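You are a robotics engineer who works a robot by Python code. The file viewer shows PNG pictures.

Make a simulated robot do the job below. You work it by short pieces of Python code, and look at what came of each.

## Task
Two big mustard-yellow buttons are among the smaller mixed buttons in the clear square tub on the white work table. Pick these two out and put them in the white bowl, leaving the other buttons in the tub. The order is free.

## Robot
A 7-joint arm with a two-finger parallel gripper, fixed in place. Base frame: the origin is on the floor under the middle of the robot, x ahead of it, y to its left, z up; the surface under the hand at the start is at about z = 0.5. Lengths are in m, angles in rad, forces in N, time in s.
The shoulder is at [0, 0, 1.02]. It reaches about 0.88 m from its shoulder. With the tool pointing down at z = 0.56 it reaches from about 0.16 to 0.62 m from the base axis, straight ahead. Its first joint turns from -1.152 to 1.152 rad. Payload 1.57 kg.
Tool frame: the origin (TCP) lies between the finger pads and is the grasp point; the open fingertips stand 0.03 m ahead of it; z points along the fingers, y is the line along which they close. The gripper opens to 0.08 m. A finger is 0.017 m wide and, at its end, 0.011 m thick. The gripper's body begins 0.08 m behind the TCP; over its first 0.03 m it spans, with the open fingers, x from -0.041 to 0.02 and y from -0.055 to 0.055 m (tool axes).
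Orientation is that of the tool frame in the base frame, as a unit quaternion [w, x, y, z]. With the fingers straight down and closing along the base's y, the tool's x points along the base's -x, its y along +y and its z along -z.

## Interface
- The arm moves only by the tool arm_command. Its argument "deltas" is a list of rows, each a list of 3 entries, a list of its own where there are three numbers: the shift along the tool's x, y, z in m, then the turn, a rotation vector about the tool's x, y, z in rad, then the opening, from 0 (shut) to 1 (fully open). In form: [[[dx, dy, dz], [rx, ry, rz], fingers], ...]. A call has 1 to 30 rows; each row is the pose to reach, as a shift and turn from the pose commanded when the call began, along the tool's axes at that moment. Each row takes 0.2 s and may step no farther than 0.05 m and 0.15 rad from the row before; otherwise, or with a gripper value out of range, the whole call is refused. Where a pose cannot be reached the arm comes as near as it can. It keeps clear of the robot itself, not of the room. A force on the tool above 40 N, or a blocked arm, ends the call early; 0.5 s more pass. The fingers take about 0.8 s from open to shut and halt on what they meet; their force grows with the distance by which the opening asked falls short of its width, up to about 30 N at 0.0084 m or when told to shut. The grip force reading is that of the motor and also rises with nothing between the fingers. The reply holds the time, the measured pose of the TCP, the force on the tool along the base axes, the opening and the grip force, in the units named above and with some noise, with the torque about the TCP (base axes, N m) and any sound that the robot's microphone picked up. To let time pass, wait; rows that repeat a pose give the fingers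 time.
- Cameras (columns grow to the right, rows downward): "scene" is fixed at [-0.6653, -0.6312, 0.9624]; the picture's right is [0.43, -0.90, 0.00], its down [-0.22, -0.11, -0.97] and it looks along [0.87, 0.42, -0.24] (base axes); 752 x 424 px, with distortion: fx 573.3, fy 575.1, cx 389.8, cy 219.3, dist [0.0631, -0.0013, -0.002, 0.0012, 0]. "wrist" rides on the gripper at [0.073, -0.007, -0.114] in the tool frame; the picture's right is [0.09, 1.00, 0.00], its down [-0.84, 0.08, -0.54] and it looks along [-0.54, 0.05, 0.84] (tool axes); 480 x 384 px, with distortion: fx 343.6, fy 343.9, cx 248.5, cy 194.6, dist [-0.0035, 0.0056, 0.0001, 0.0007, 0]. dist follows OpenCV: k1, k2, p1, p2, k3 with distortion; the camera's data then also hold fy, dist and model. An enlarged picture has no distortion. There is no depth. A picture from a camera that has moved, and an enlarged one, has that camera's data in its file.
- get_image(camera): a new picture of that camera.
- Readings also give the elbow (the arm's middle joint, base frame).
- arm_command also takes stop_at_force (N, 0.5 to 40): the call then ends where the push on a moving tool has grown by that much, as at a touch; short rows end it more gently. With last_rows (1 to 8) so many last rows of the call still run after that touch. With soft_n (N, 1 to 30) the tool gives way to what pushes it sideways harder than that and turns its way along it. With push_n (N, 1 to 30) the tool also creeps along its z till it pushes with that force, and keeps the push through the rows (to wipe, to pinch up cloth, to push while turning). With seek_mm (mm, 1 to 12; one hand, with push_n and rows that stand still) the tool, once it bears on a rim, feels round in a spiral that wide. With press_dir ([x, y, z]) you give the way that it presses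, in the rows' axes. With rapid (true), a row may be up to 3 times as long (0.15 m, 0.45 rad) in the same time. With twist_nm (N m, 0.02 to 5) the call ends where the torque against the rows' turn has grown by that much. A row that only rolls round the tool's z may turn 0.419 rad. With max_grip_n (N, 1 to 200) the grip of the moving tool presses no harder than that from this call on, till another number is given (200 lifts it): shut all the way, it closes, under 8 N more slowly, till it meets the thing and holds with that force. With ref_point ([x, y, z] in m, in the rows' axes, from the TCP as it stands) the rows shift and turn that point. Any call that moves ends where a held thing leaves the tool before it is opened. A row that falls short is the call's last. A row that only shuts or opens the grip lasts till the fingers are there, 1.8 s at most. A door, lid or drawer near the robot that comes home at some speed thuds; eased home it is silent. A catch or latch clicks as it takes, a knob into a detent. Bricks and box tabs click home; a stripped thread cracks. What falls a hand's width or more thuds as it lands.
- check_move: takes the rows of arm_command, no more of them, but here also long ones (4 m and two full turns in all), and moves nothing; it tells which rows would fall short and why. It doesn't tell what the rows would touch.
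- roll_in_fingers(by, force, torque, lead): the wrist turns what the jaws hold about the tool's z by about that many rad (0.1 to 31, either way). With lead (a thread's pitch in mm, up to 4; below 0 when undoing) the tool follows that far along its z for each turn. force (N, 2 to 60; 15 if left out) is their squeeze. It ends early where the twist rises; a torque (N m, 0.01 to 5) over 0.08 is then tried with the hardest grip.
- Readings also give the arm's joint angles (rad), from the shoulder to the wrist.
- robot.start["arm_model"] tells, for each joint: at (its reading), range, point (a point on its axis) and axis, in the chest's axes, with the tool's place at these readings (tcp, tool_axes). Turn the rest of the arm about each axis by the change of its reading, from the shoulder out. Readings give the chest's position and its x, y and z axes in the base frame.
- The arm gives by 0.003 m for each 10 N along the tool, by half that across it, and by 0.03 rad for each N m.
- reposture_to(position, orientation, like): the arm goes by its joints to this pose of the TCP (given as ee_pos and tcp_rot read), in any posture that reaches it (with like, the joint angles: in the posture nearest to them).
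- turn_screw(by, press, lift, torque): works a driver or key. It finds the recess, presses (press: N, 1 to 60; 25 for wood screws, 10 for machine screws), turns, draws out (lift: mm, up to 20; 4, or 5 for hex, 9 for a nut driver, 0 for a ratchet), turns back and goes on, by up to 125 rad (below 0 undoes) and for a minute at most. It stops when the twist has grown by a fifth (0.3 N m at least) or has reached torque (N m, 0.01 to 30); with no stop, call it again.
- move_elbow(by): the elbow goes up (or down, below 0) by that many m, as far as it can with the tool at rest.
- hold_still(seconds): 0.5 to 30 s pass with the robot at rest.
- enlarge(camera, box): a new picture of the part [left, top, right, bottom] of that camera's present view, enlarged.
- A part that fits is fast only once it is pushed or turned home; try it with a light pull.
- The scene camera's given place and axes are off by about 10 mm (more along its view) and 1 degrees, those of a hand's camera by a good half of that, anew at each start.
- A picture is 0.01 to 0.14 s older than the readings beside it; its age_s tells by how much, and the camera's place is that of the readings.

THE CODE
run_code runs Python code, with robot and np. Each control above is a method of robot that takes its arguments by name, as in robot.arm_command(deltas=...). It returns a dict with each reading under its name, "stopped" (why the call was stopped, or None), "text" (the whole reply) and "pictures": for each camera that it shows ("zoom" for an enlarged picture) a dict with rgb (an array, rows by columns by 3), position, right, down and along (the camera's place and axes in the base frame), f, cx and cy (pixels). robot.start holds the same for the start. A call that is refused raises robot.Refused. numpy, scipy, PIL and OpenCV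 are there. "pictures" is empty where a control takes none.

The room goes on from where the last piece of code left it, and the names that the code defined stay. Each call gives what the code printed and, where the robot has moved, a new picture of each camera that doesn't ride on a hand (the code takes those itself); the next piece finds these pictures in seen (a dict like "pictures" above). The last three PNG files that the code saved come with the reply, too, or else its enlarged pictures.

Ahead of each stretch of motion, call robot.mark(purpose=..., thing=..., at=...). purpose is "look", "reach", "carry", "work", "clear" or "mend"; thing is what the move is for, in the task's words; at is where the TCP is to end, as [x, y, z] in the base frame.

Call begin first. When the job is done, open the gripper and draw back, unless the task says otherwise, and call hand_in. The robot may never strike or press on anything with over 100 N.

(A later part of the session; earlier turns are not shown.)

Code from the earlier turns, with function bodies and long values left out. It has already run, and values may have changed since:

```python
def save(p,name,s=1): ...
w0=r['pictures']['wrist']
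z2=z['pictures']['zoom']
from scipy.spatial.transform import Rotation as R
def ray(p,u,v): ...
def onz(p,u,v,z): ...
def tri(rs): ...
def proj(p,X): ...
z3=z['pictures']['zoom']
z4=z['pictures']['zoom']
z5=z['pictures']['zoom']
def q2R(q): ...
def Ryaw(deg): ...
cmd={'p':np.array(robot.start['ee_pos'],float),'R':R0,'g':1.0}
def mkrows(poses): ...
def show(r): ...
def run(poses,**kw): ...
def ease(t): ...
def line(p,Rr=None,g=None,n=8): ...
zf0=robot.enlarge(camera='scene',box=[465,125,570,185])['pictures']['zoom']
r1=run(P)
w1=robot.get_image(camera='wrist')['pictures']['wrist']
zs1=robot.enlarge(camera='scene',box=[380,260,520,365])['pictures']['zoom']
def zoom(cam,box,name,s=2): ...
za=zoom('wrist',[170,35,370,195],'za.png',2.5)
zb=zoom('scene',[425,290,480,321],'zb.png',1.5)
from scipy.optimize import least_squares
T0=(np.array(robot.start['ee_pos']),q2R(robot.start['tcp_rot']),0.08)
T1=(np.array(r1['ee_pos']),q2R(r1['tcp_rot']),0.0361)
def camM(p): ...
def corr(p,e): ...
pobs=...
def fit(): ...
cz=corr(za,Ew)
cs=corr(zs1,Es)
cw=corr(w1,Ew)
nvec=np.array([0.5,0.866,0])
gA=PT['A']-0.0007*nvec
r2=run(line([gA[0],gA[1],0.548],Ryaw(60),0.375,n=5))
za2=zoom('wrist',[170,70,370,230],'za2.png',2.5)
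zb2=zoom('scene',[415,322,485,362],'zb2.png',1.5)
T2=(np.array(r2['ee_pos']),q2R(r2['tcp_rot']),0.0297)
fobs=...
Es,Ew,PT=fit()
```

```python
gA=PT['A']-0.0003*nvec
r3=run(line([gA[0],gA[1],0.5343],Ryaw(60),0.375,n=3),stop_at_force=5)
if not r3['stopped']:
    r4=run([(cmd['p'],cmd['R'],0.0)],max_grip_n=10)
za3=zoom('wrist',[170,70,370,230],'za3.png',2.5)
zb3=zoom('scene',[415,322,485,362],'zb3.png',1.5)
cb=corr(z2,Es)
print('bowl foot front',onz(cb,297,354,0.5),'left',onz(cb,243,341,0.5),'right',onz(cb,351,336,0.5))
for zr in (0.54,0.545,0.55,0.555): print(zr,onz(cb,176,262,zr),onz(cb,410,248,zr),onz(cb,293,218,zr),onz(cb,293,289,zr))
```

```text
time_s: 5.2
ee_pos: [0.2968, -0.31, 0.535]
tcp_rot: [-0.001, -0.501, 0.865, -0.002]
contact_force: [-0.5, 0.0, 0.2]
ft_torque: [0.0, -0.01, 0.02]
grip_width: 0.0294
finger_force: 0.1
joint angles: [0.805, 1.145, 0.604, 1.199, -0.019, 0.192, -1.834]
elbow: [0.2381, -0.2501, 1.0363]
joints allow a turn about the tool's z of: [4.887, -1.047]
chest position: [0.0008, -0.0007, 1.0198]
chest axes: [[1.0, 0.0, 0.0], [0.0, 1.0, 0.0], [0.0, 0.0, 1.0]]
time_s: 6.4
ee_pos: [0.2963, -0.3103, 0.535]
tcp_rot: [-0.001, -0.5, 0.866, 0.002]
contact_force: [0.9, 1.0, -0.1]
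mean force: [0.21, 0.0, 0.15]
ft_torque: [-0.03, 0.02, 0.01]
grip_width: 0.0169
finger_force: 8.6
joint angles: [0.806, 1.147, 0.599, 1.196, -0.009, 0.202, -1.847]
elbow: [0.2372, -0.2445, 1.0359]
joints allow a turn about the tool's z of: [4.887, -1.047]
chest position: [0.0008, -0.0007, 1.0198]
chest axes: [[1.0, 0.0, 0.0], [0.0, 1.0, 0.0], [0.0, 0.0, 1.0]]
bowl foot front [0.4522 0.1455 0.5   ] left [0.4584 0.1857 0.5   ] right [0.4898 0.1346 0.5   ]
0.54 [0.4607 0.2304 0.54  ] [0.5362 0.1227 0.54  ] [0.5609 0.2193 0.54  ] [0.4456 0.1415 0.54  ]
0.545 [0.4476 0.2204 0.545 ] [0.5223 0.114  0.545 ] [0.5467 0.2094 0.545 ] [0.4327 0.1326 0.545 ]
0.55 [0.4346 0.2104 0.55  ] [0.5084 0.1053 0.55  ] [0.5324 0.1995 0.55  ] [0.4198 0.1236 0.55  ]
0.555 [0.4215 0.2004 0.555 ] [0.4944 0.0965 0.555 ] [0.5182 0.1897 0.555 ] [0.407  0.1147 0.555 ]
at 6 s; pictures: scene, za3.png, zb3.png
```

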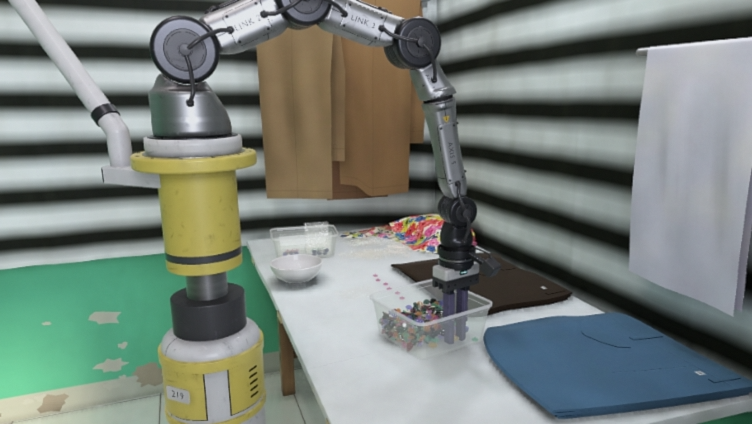

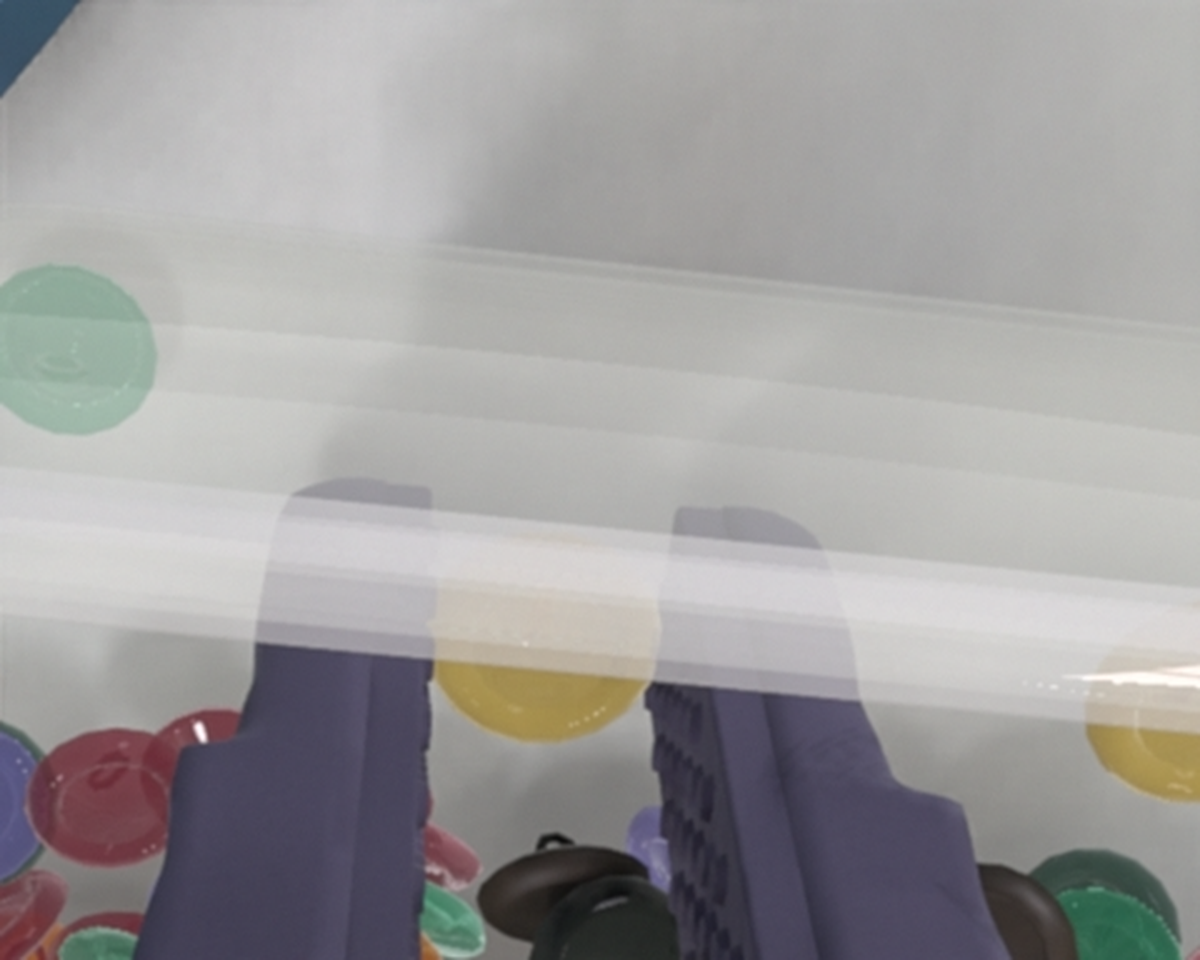

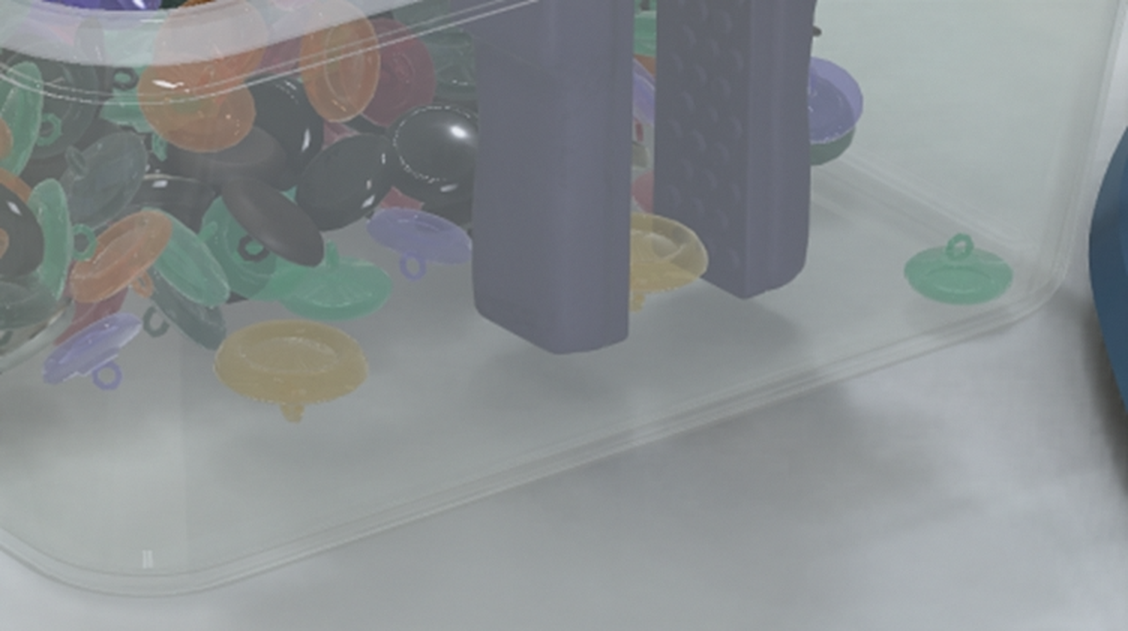

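```python
from scipy.interpolate import BSpline
def curve(ctrl,n,Rr=None,g=None):
    C=np.array([cmd['p']]+[np.array(c,float) for c in ctrl]); k=2
    t=np.r_[[0]*k,np.linspace(0,1,len(C)-k+1),[1]*k]
    S=BSpline(t,C,k)(np.linspace(0,1,600)); L=np.r_[0,np.cumsum(np.linalg.norm(np.diff(S,axis=0),axis=1))]
    Rr=cmd['R'] if Rr is None else Rr; g=cmd['g'] if g is None else g
    rv=(cmd['R'].inv()*Rr).as_rotvec(); out=[]
    for i in range(1,n+1):
        s=ease(i/n); p=np.array([np.interp(s*L[-1],L,S[:,j]) for j in range(3)])
        out.append((p,cmd['R']*R.from_rotvec(rv*s),cmd['g']+(g-cmd['g'])*s))
    return out
bowl=np.array([0.474,0.160])
p=cmd['p']
P=curve([[p[0],p[1],0.58],[p[0],p[1],0.65],[p[0]+0.04,p[1]+0.105,0.655],[bowl[0]-0.04,bowl[1]-0.105,0.65],[bowl[0],bowl[1],0.64],[bowl[0],bowl[1],0.585]],n=22)
print(np.array([x[0] for x in P]))
print(robot.check_move(deltas=mkrows(P))['text'])
robot.mark(purpose='carry',thing='first big mustard-yellow button to the white bowl',at=[0.474,0.160,0.543])
r5=run(P)
w5=robot.get_image(camera='wrist')['pictures']['wrist']; save(w5,'w5.png',2)
zs5=zoom('scene',[255,235,345,292],'zs5.png',1.5)
```

```text
[[ 0.2979 -0.31    0.5376]
 [ 0.2979 -0.31    0.5472]
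 [ 0.2979 -0.31    0.5632]
 [ 0.2979 -0.31    0.585 ]
 [ 0.2979 -0.31    0.6123]
 [ 0.3023 -0.2985  0.6406]
 [ 0.3145 -0.2665  0.6518]
 [ 0.3286 -0.2292  0.6534]
 [ 0.3436 -0.1892  0.6537]
 [ 0.3591 -0.1475  0.6536]
 [ 0.3749 -0.1049  0.653 ]
 [ 0.3907 -0.0622  0.6522]
 [ 0.4061 -0.0205  0.6513]
 [ 0.421   0.0195  0.65  ]
 [ 0.4349  0.0569  0.6484]
 [ 0.4478  0.091   0.6464]
 [ 0.4591  0.1209  0.6427]
 [ 0.4678  0.1436  0.6308]
 [ 0.4722  0.1554  0.6132]
 [ 0.4737  0.1592  0.5979]
 [ 0.474   0.16    0.5882]
 [ 0.474   0.16    0.585 ]]
every row is in reach
time_s: 9.8
ee_pos: [0.4282, 0.0385, 0.6496]
tcp_rot: [0.001, -0.5, 0.866, -0.001]
contact_force: [0.1, -0.2, -0.2]
ft_torque: [0.0, -0.01, 0.0]
grip_width: 0.0001
finger_force: 0.1
joint angles: [-0.091, 0.815, 0.628, 1.419, -0.003, 0.278, -0.953]
elbow: [0.3184, 0.0294, 1.1398]
joints allow a turn about the tool's z of: [3.84, -1.92]
chest position: [0.0008, -0.0007, 1.0198]
chest axes: [[1.0, 0.0001, 0.0], [-0.0001, 1.0, 0.0], [0.0, 0.0, 1.0]]
heard: thud
stopped in row 15: the held thing left the tool; the commanded pose is now the measured one
at 10 s; pictures: scene, w5.png, zs5.png
```

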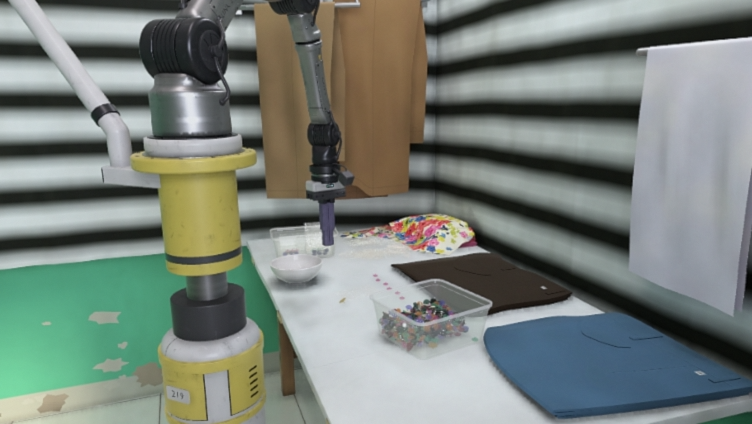

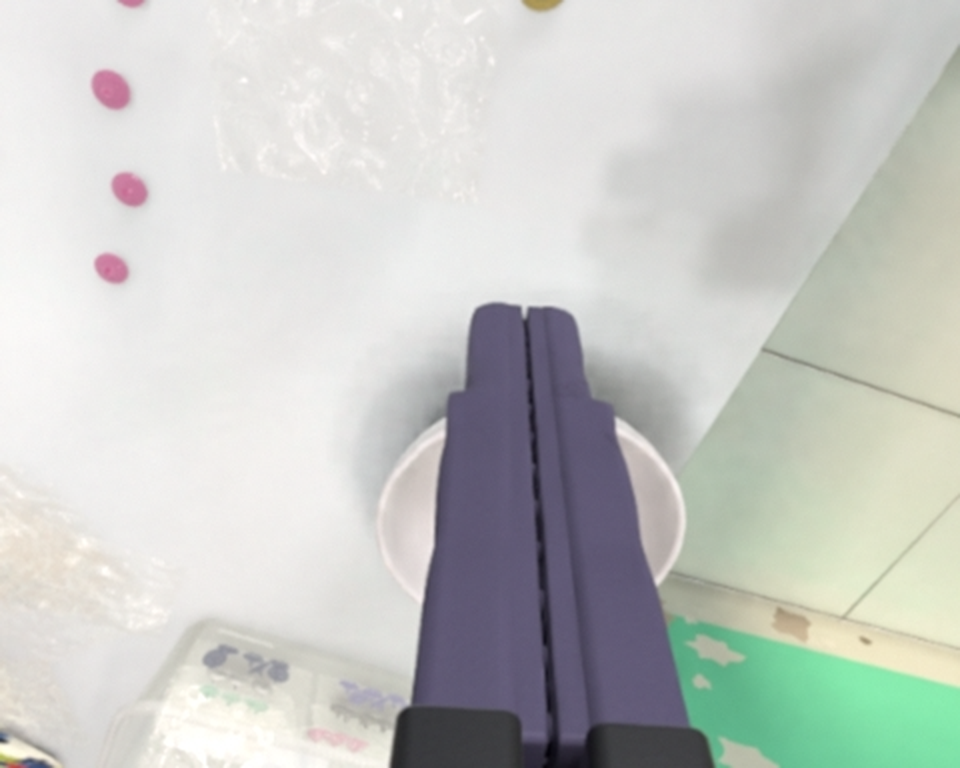

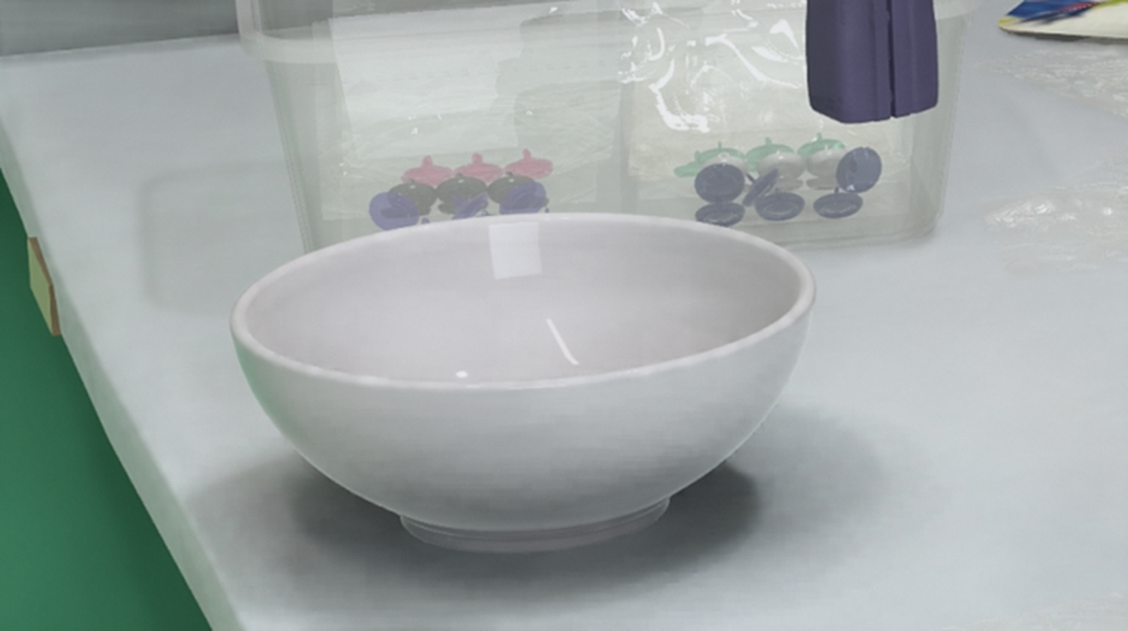

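```python
zs6=zoom('scene',[325,290,361,310],'zs6.png',1.5)
zw6=zoom('wrist',[231,0,311,64],'zw6.png',2)
zs7=zoom('scene',[310,255,500,362],'zs7.png',1.5)
print({k:v for k,v in zs6.items() if k!='rgb'})
```

```text
{'position': array([-0.6653, -0.6312,  0.9624]), 'right': array([ 0.4324, -0.9017,  0.    ]), 'down': array([-0.2193, -0.1051, -0.97  ]), 'along': array([ 0.8746,  0.4194, -0.2432]), 'f': 8889.4, 'cx': 1101.1, 'cy': -1036.3, 'age_s': 0.086}
at 10 s; pictures: zs6.png, zw6.png, zs7.png
```

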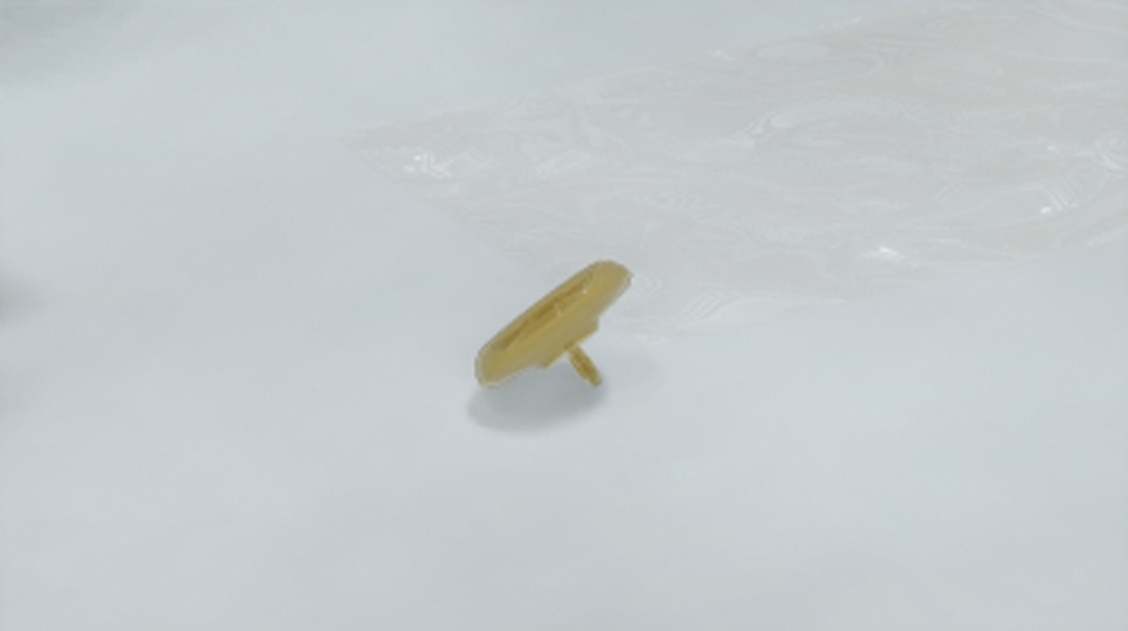

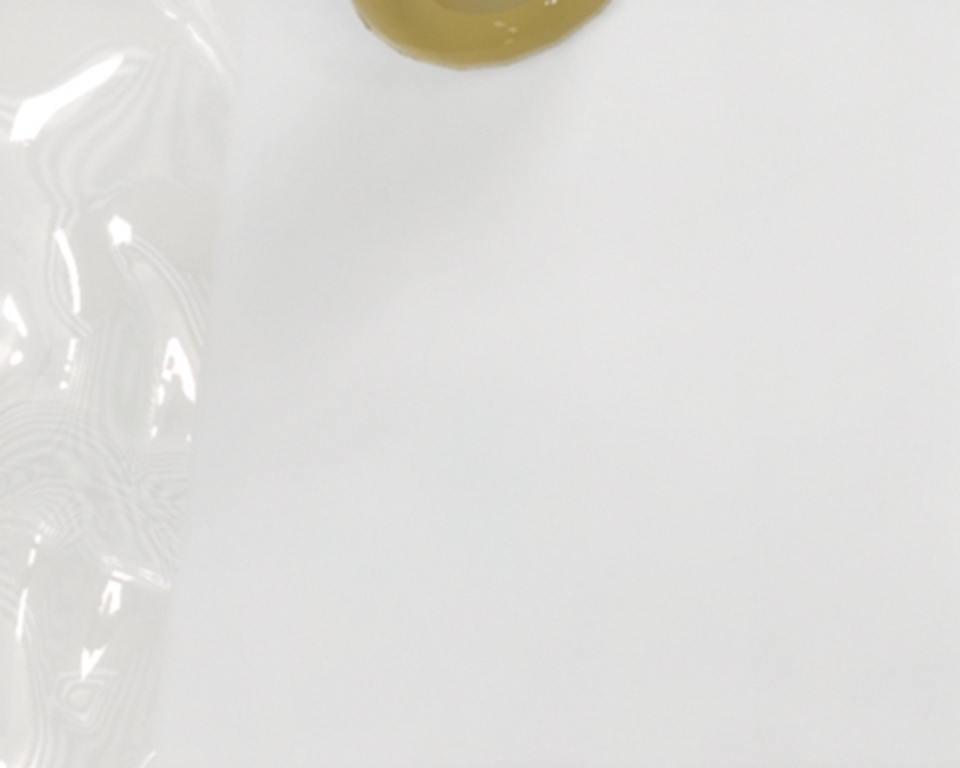

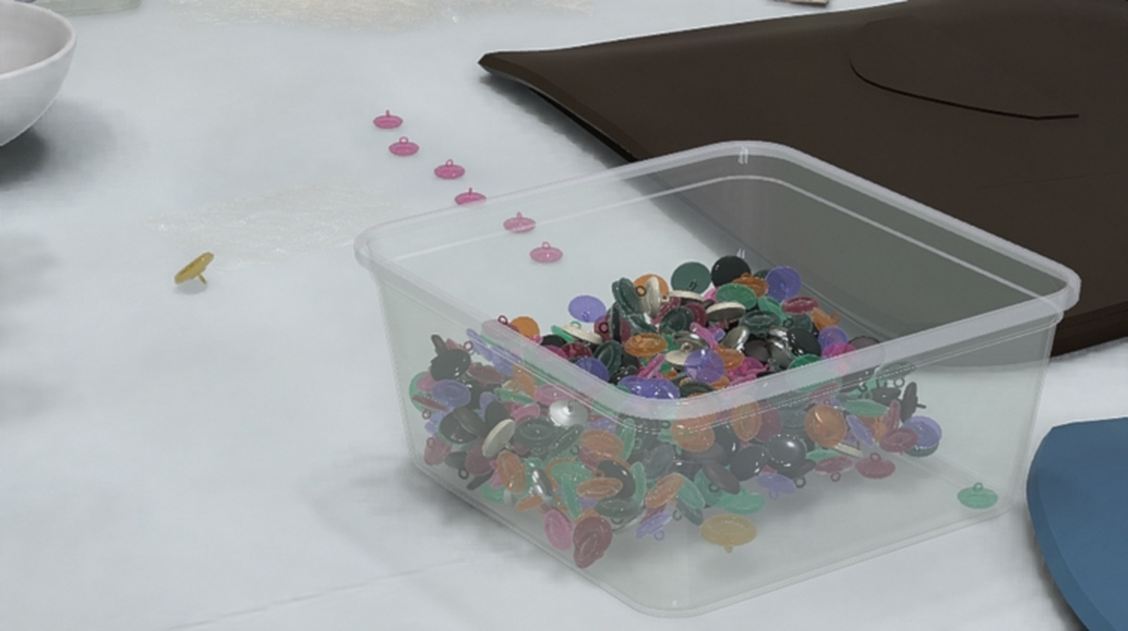

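```python
c6=corr(zs6,Es)
for zz in (0.504,0.506,0.508): print(zz,onz(c6,553/1.5,323/1.5,zz))
print('shank',onz(c6,598/1.5,385/1.5,0.5),'shadow',onz(c6,538/1.5,400/1.5,0.5))
print('wrist low edge',onz(corr(zw6,Ew),468/2,68/2,0.502))
o,d=ray(c6,553/1.5,323/1.5); _,d2=ray(c6,(553-40)/1.5,(323-56)/1.5)
up=d2-d*(d2@d); up/=np.linalg.norm(up)
for c in (0.05,0.12,0.2):
    n=up*np.sqrt(1-c*c)-c*d; print(n,np.degrees(np.arctan2(n[1],n[0])),np.degrees(np.arccos(n[2])))
c7=corr(zs7,Es); cw5=corr(w5,Ew)
for a,b in (((388,122),(111,268)),((403,149),(129,189)),((449,172),(111,89))):
    print('pink',tri([ray(c7,a[0]/1.5,a[1]/1.5),ray(cw5,b[0]/2,b[1]/2)]))
print(cmd)
```

```text
0.504 [ 0.3968 -0.0128  0.504 ]
0.506 [ 0.3922 -0.0154  0.506 ]
0.508 [ 0.3877 -0.018   0.508 ]
shank [ 0.3932 -0.0197  0.5   ] shadow [ 0.3874 -0.0163  0.5   ]
wrist low edge [ 0.3965 -0.0087  0.502 ]
[-0.0645  0.6053  0.7934] 96.08645241149725 37.495258433324246
[-0.121   0.5686  0.8137] 102.00884467527548 35.54519302234537
[-0.1853  0.5229  0.832 ] 109.51209900979536 33.6922897026955
pink (array([0.5874, 0.0005, 0.5015]), [np.float64(0.0006099138600129048), np.float64(0.0006099138600127479)])
pink (array([ 0.559 , -0.0209,  0.5013]), [np.float64(0.0003843848104539031), np.float64(0.00038438481045384844)])
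pink (array([ 0.5408, -0.0508,  0.5011]), [np.float64(0.0005363326060852214), np.float64(0.0005363326060853049)])
{'p': array([0.4282, 0.0385, 0.6496]), 'R': Rotation.from_matrix(array([[-0.5   , -0.866 ,  0.0027],
                            [-0.866 ,  0.5   , -0.0007],
                            [-0.0007, -0.0027, -1.    ]])), 'g': np.float64(0.0)}
at 10 s; pictures: none, as the robot has not moved
```

```python
robot.mark(purpose='mend',thing='first big mustard-yellow button, fallen on the table',at=[0.395,-0.014,0.531])
P=curve([[0.395,-0.014,0.60],[0.395,-0.014,0.55]],n=9,Rr=Ryaw(101),g=0.375)
print(robot.check_move(deltas=mkrows(P))['text'])
r6=run(P)
za6=zoom('wrist',[200,100,320,196],'za6.png',2.5)
zb6=zoom('scene',[315,278,371,310],'zb6.png',1.5)
w6=robot.get_image(camera='wrist')['pictures']['wrist']; save(w6,'w6.png',2)
```

```text
every row is in reach
time_s: 12.1
ee_pos: [0.3943, -0.0146, 0.5498]
tcp_rot: [0.001, 0.773, -0.634, -0.001]
contact_force: [-0.8, 0.5, 0.1]
ft_torque: [0.04, 0.01, -0.01]
grip_width: 0.0292
finger_force: 0.1
joint angles: [0.037, 1.035, 0.693, 1.312, -0.003, 0.101, -1.801]
elbow: [0.3383, -0.013, 1.0574]
joints allow a turn about the tool's z of: [6.283, -1.222]
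chest position: [0.0008, -0.0007, 1.0198]
chest axes: [[1.0, 0.0, 0.0], [0.0, 1.0, 0.0], [0.0, 0.0, 1.0]]
at 12 s; pictures: scene, za6.png, zb6.png, w6.png
```

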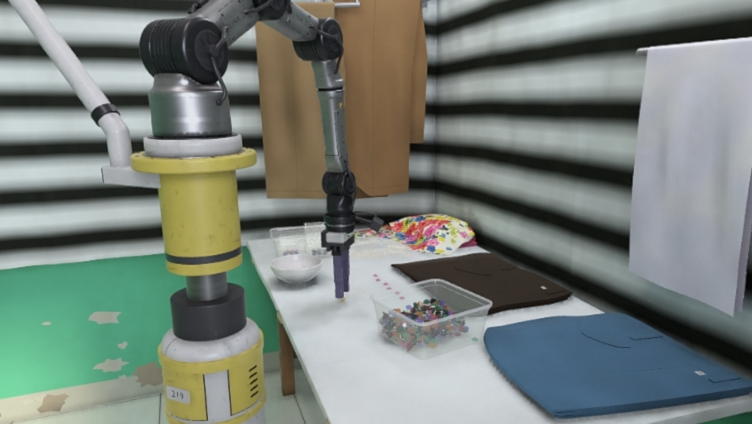

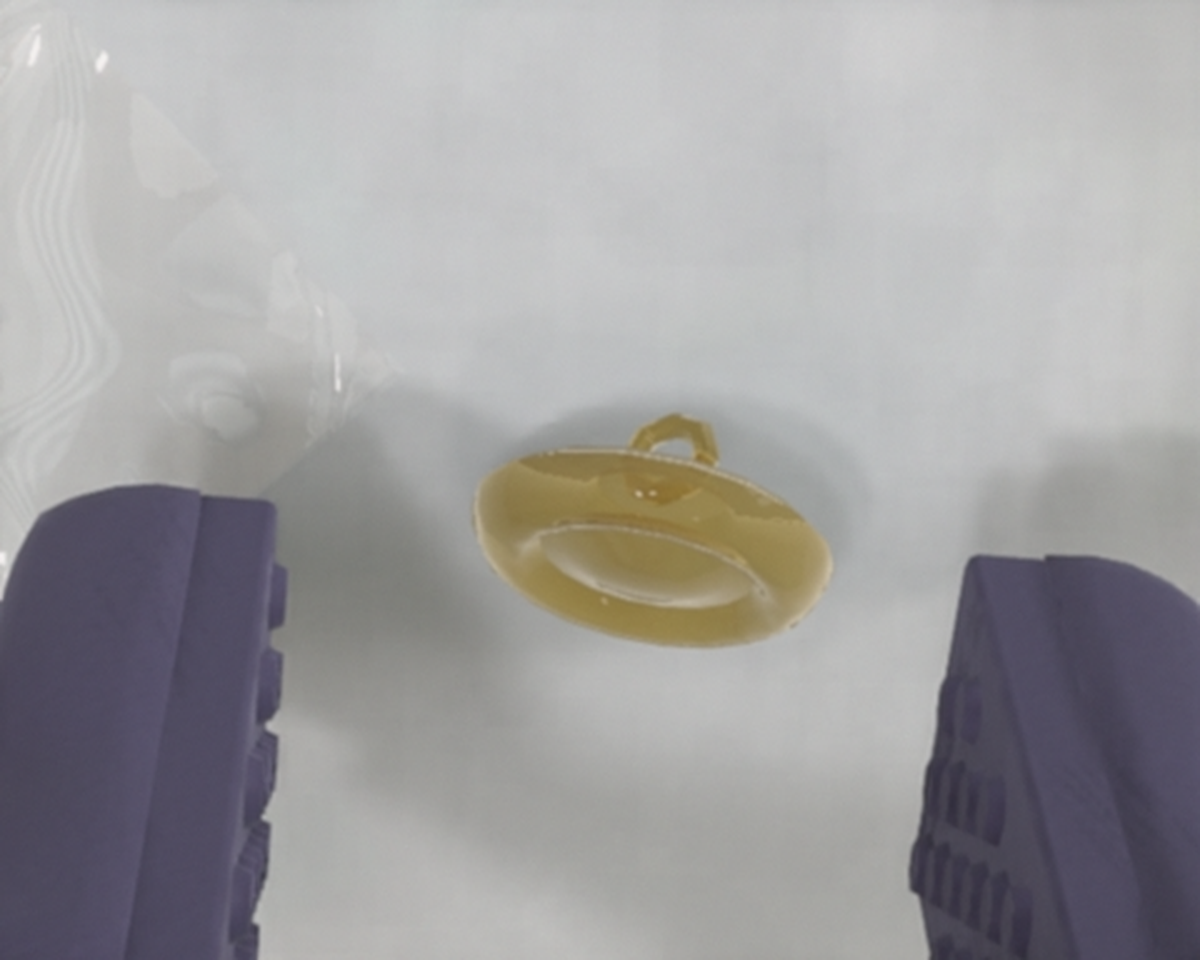

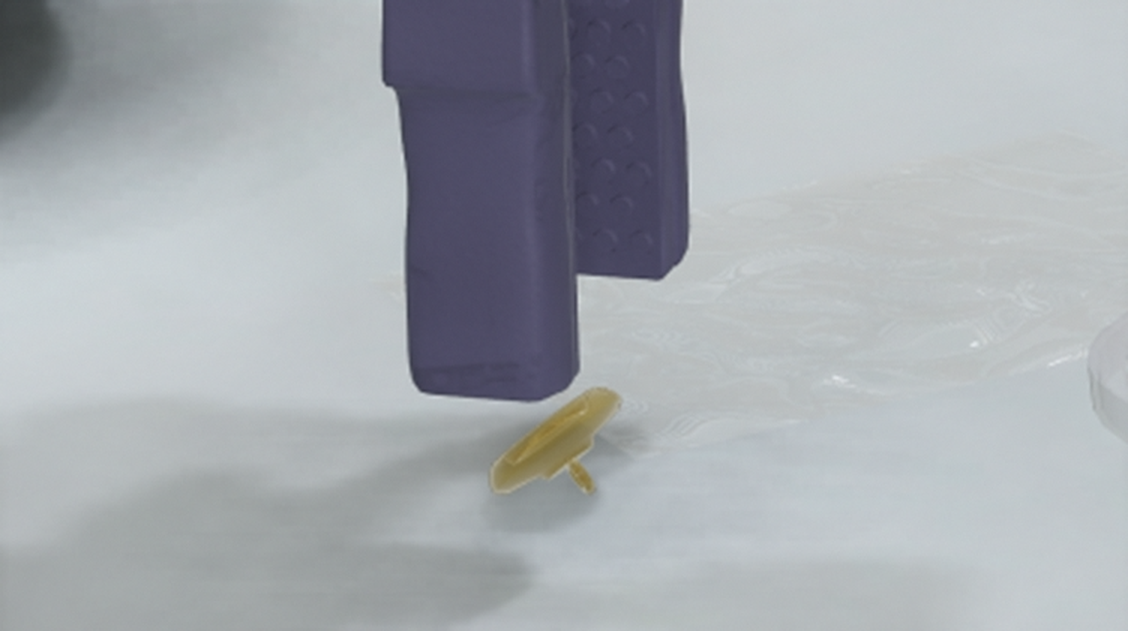

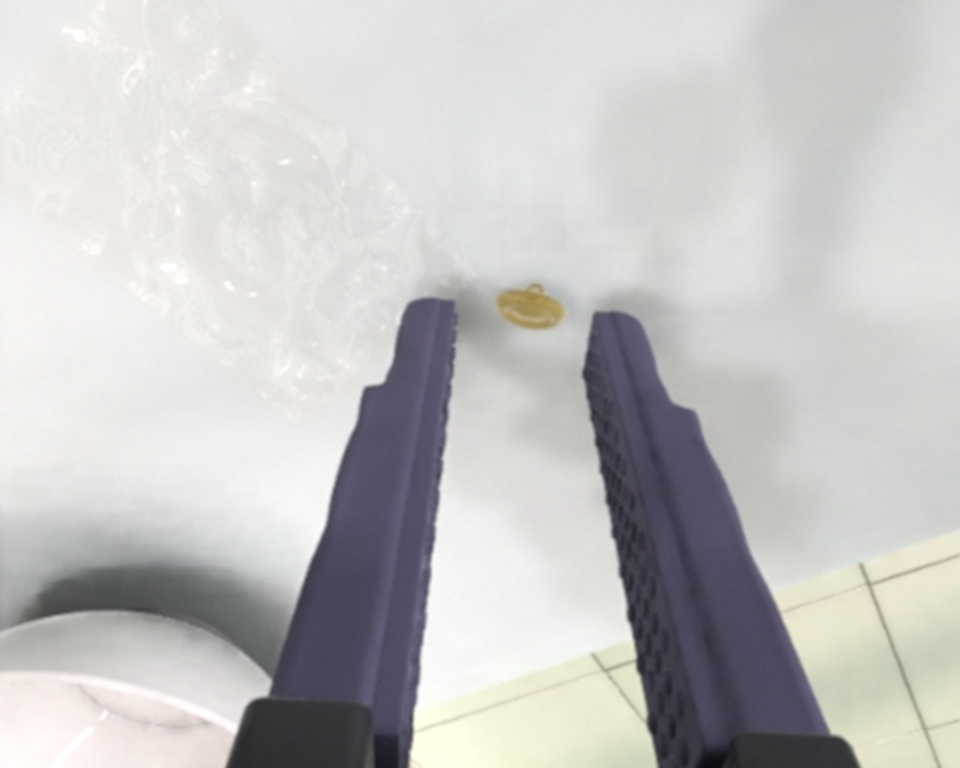

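```python
T6=(np.array(r6['ee_pos']),q2R(r6['tcp_rot']),0.0296)
fobs+=[('w',za6,2.5,T6,1,-1,276,502),('w',za6,2.5,T6,1,1,969,556),('s',zb6,1.5,T6,1,-1,659,280),('s',zb6,1.5,T6,1,1,579,370)]
pobs['A2']=[('w',za6,2.5,653,547),('s',zb6,1.5,555,440),('s',zs6,1.5,553,323)]
pobs['A2s']=[('w',za6,2.5,676,444),('s',zb6,1.5,583,477)]
for i,(a,b) in enumerate((((388,122),(111,268)),((403,149),(129,189)),((449,172),(111,89)))):
    pobs['pink%d'%i]=[('s',zs7,1.5,*a),('w',w5,2,*b)]
Es,Ew,PT=fit()
print('A2 in tool',T6[1].inv().apply(PT['A2']-T6[0]))
n=PT['A2']-PT['A2s']; print(n/np.linalg.norm(n),np.degrees(np.arctan2(n[1],n[0])))
# axis from two planes
def plane(p,a,b,s):
    return np.cross(ray(p,a[0]/s,a[1]/s)[1],ray(p,b[0]/s,b[1]/s)[1])
n=np.cross(plane(corr(za6,Ew),(653,547),(679,415),2.5),plane(corr(zs6,Es),(553,323),(598,385),1.5)); n/=np.linalg.norm(n)*np.sign(n[2]); print(n,np.degrees(np.arctan2(n[1],n[0])))
# bowl rim circle fit
rim=[(corr(zs5,Es),1.5,[(231,322),(816,286),(525,213),(300,254),(750,230),(400,224),(650,215)]),
     (corr(w5,Ew),2,[(377,522),(686,520),(394,465),(665,462),(395,575),(670,568)]),
     (corr(w6,Ew),2,[(20,672),(100,679),(180,700),(230,722)])]
def rres(x):
    th=np.linspace(0,2*np.pi,4000); C=np.c_[x[0]+x[3]*np.cos(th),x[1]+x[3]*np.sin(th),np.full_like(th,x[2])]
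    out=[]
    for p,s,pts in rim:
        for u,v in pts:
            o,d=ray(p,u/s,v/s); X=onz(p,u/s,v/s,x[2])
            out.append(np.linalg.norm(np.cross(C-o,d),axis=1).min()*np.sign(np.hypot(X[0]-x[0],X[1]-x[1])-x[3]))
    return out
s=least_squares(rres,[0.474,0.16,0.55,0.064],diff_step=1e-3);print('bowl',s.x,np.abs(s.fun).max())
```

```text
cost 40.814455979689974 max 3.4270230619114836
[-0.0009 -0.0074  0.0057  0.0204  0.0082  0.011 ] [-0.0044 -0.006   0.0033 -0.0063 -0.0084  0.0074] [-0.0005  0.0008 -0.0001]
A [ 0.2985 -0.3098  0.5094] [0.0004 0.0004 0.0012]
B [ 0.2546 -0.2829  0.5094] [0.0005 0.0005 0.0012]
G [ 0.3206 -0.3429  0.5038] [0.0005 0.0004 0.0012]
blue [ 0.3449 -0.3162  0.5119] [0.0006 0.0004 0.0012]
mar [ 0.3279 -0.3061  0.5043] [0.0005 0.0004 0.0012]
blk [ 0.3042 -0.2833  0.5155] [0.0004 0.0004 0.0012]
org [ 0.3227 -0.2907  0.5183] [0.0005 0.0004 0.0012]
brn [ 0.2766 -0.2737  0.5201] [0.0005 0.002  0.0049]
crm [ 0.3265 -0.2045  0.5364] [0.0008 0.0016 0.0025]
pur [ 0.3442 -0.1976  0.5361] [0.0007 0.0006 0.0012]
A2 [ 0.3903 -0.0164  0.5069] [0.0005 0.0005 0.0011]
A2s [ 0.3901 -0.0201  0.5031] [0.0005 0.0005 0.0012]
pink0 [0.5875 0.0003 0.5019] [0.0014 0.0009 0.0017]
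pink1 [ 0.5591 -0.021   0.5016] [0.0011 0.0008 0.0015]
pink2 [ 0.5409 -0.0509  0.5014] [0.001  0.0007 0.0015]
A2 in tool [0.001  0.0041 0.0429]
[0.0325 0.6988 0.7146] 87.33653810278808
[0.0108 0.6567 0.754 ] 89.05416901116628
bowl [0.4768 0.161  0.5504 0.0647] 0.0014436436873765
at 12 s; pictures: none, as the robot has not moved
```

```python
g2=PT['A2']+np.array([0.0004,0.0002,0])
robot.mark(purpose='mend',thing='first big mustard-yellow button, fallen on the table',at=[float(g2[0]),float(g2[1]),0.531])
r7=run(line([g2[0],g2[1],0.5312],Ryaw(91),0.375,n=4),stop_at_force=4)
za7=zoom('wrist',[220,130,300,194],'za7.png',2)
zb7=zoom('scene',[320,287,366,313],'zb7.png',1.5)
```

```text
time_s: 13.5
ee_pos: [0.3892, -0.0156, 0.5314]
tcp_rot: [0.0, 0.712, -0.702, 0.0]
contact_force: [0.4, 0.3, 0.7]
ft_torque: [-0.04, 0.01, 0.03]
grip_width: 0.0292
finger_force: 0.0
joint angles: [0.042, 1.086, 0.696, 1.278, 0.009, 0.084, -1.635]
elbow: [0.3397, -0.0118, 1.0386]
joints allow a turn about the tool's z of: [6.283, -4.189]
chest position: [0.0008, -0.0007, 1.0198]
chest axes: [[1.0, 0.0, 0.0], [0.0, 1.0, 0.0], [0.0, 0.0, 1.0]]
at 14 s; pictures: scene, za7.png, zb7.png
```

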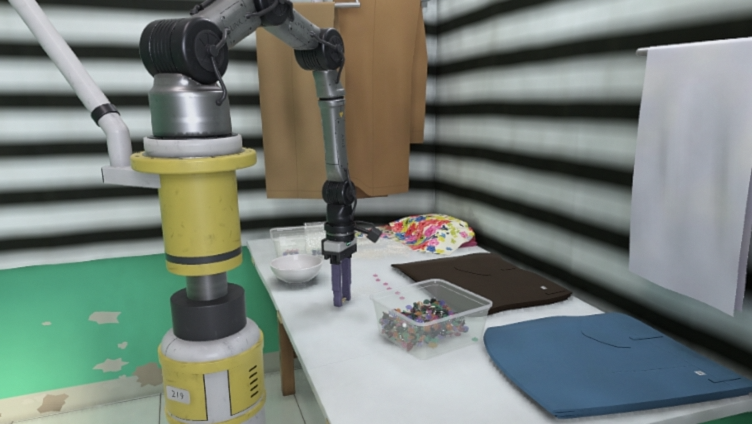

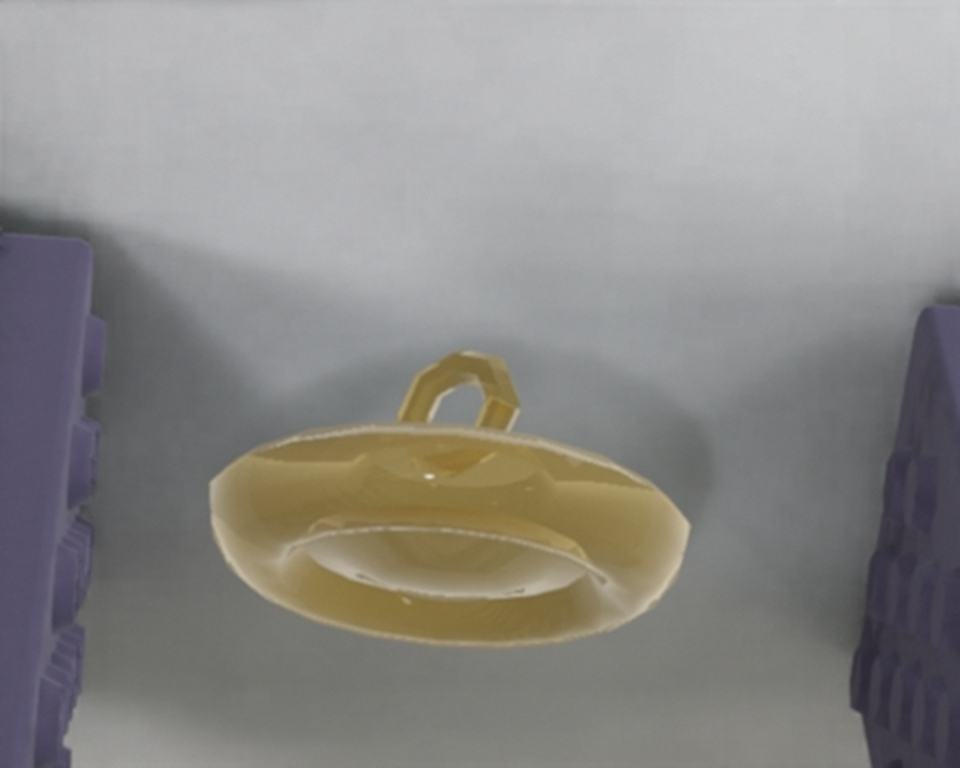

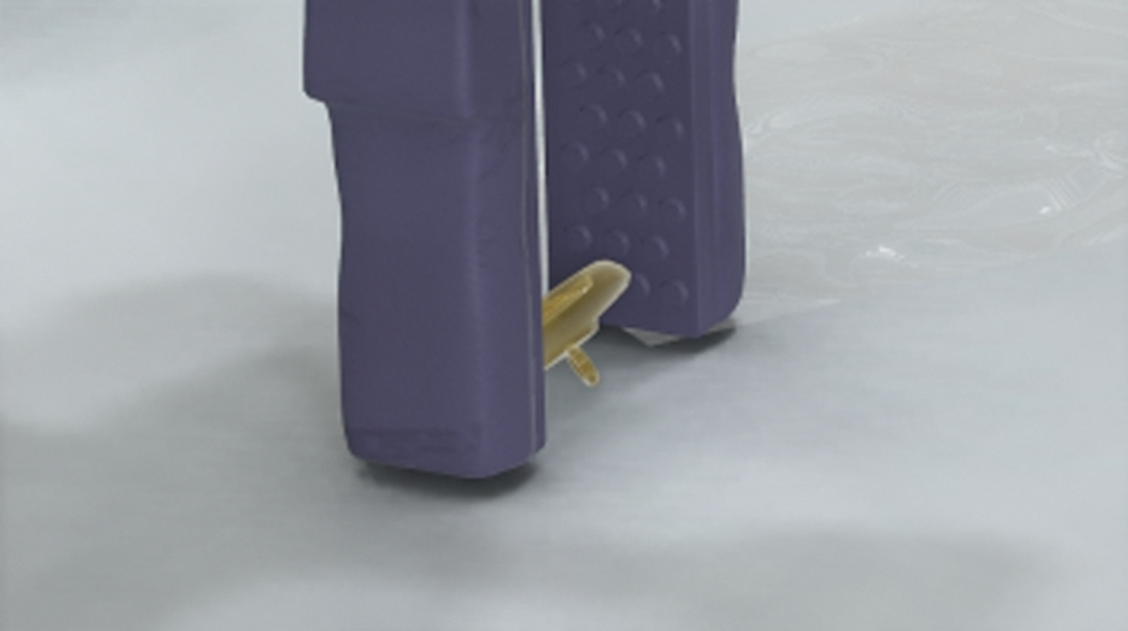

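```python
r8=run([(cmd['p'],cmd['R'],0.0)],max_grip_n=6)
za8=zoom('wrist',[220,130,300,194],'za8.png',2)
h=robot.hold_still(seconds=2.0); show(h)
za9=zoom('wrist',[220,130,300,194],'za9.png',2)
zb9=zoom('scene',[320,287,366,313],'zb9.png',1.5)
def blob(p):
    a=p['rgb'].astype(float); m=(a[...,0]-a[...,2]>30)&(a[...,1]-a[...,2]>20)
    ys,xs=np.nonzero(m)
    if len(xs)<10: return None
    C=np.cov(xs,ys); return len(xs),round(xs.mean(),2),round(ys.mean(),2),round(np.degrees(0.5*np.arctan2(2*C[0,1],C[0,0]-C[1,1])),2)
print(blob(za7),blob(za8),blob(za9))
```

```text
time_s: 14.7
ee_pos: [0.389, -0.0156, 0.5314]
tcp_rot: [0.0, 0.712, -0.702, 0.0]
contact_force: [1.2, 1.0, 0.7]
mean force: [0.13, -0.22, 0.01]
ft_torque: [0.03, 0.02, -0.02]
grip_width: 0.0173
finger_force: 7.2
joint angles: [0.042, 1.086, 0.696, 1.278, 0.007, 0.084, -1.634]
elbow: [0.3397, -0.0118, 1.0386]
joints allow a turn about the tool's z of: [6.283, -4.189]
chest position: [0.0008, -0.0007, 1.0198]
chest axes: [[1.0, 0.0, 0.0], [0.0, 1.0, 0.0], [0.0, 0.0, 1.0]]
{'stopped': None, 'time_s': 16.6, 'ee_pos': [0.389, -0.0156, 0.5314], 'tcp_rot': [0.0, 0.712, -0.702, 0.0], 'contact_force': [0.6, 0.1, -0.4], 'grip_width': 0.0173, 'finger_force': 6.8}
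(21809, np.float64(223.86), np.float64(262.05), np.float64(4.25)) (20840, np.float64(244.29), np.float64(262.92), np.float64(0.08)) (21070, np.float64(244.55), np.float64(263.06), np.float64(0.35))
at 17 s; pictures: scene, za8.png, za9.png, zb9.png
```

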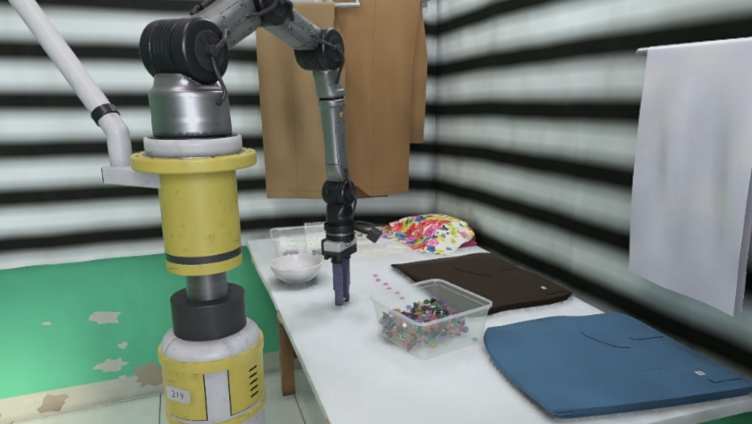

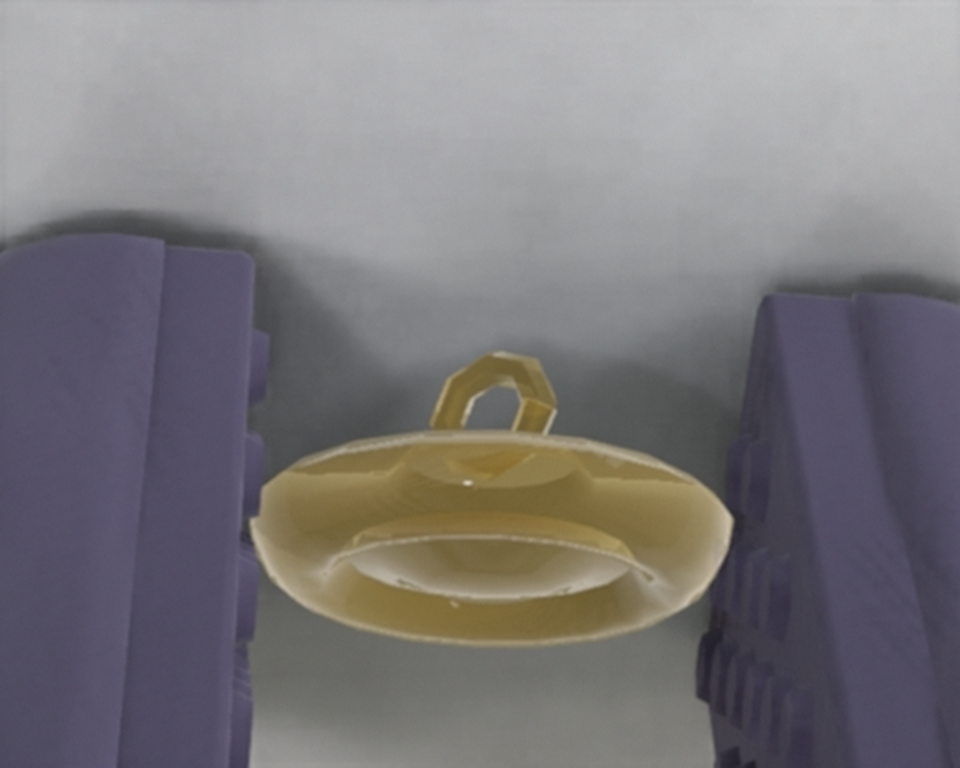

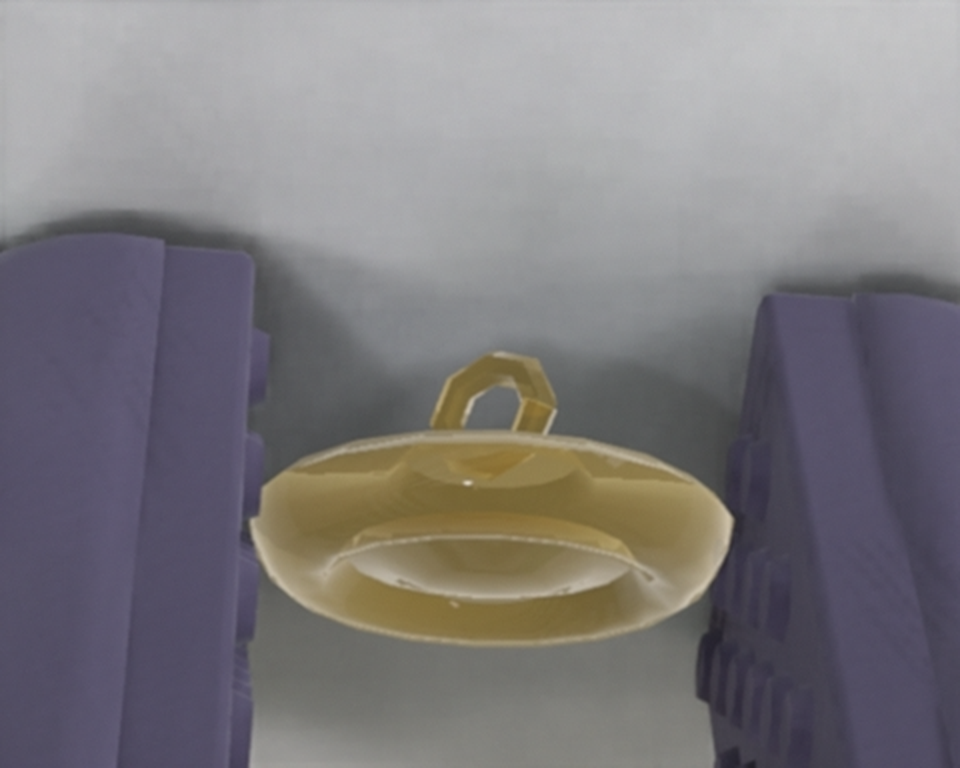

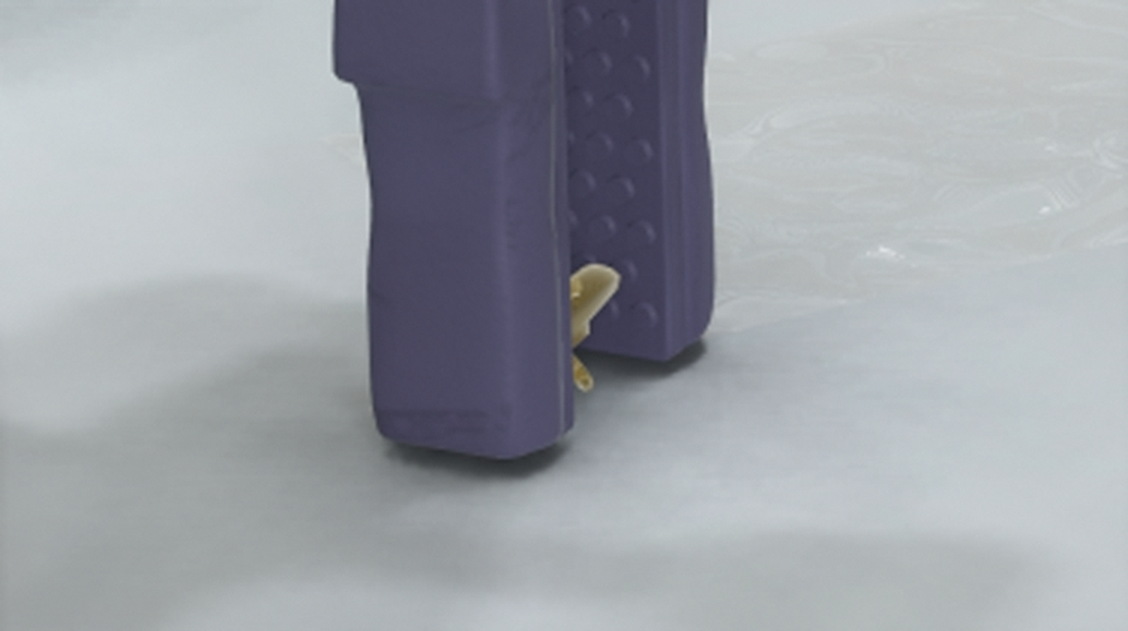

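```python
bowl=np.array([0.4768,0.161])
p=cmd['p']
P=curve([[p[0],p[1],0.565],[p[0]+0.04,p[1]+0.08,0.605],[bowl[0],bowl[1],0.607],[bowl[0],bowl[1],0.562]],n=18)
print(np.array([x[0] for x in P]))
print(robot.check_move(deltas=mkrows(P))['text'])
robot.mark(purpose='carry',thing='first big mustard-yellow button to the white bowl',at=[0.477,0.161,0.541])
r10=run(P)
za10=zoom('wrist',[220,130,300,194],'za10.png',2); print(blob(za10))
w10=robot.get_image(camera='wrist')['pictures']['wrist']; save(w10,'w10.png',2)
zs10=zoom('scene',[255,235,345,292],'zs10.png',1.5)
```

```text
[[ 0.3907 -0.0162  0.5331]
 [ 0.391  -0.0157  0.5389]
 [ 0.3921 -0.0135  0.5479]
 [ 0.3949 -0.0079  0.5591]
 [ 0.3997  0.0018  0.5704]
 [ 0.4065  0.0154  0.5804]
 [ 0.4147  0.0319  0.5888]
 [ 0.4237  0.0501  0.5958]
 [ 0.4332  0.0695  0.6011]
 [ 0.4427  0.0892  0.6044]
 [ 0.452   0.1086  0.6059]
 [ 0.4606  0.1268  0.6051]
 [ 0.4681  0.1426  0.6   ]
 [ 0.4733  0.1536  0.5902]
 [ 0.4758  0.1589  0.5789]
 [ 0.4766  0.1606  0.5697]
 [ 0.4768  0.161   0.5639]
 [ 0.4768  0.161   0.562 ]]
every row is in reach
time_s: 20.5
ee_pos: [0.4751, 0.1614, 0.5634]
tcp_rot: [0.0, 0.712, -0.702, 0.0]
contact_force: [-0.1, -0.1, -0.4]
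ft_torque: [-0.02, 0.02, 0.02]
grip_width: 0.0173
finger_force: 7.4
joint angles: [-0.326, 1.216, 0.473, 1.016, 0.003, 0.438, -1.26]
elbow: [0.333, 0.1144, 1.0309]
joints allow a turn about the tool's z of: [4.189, -1.745]
chest position: [0.0008, -0.0007, 1.0198]
chest axes: [[1.0, 0.0, 0.0], [0.0, 1.0, 0.0], [0.0, 0.0, 1.0]]
(21751, np.float64(245.06), np.float64(263.39), np.float64(1.07))
at 21 s; pictures: scene, za10.png, w10.png, zs10.png
```

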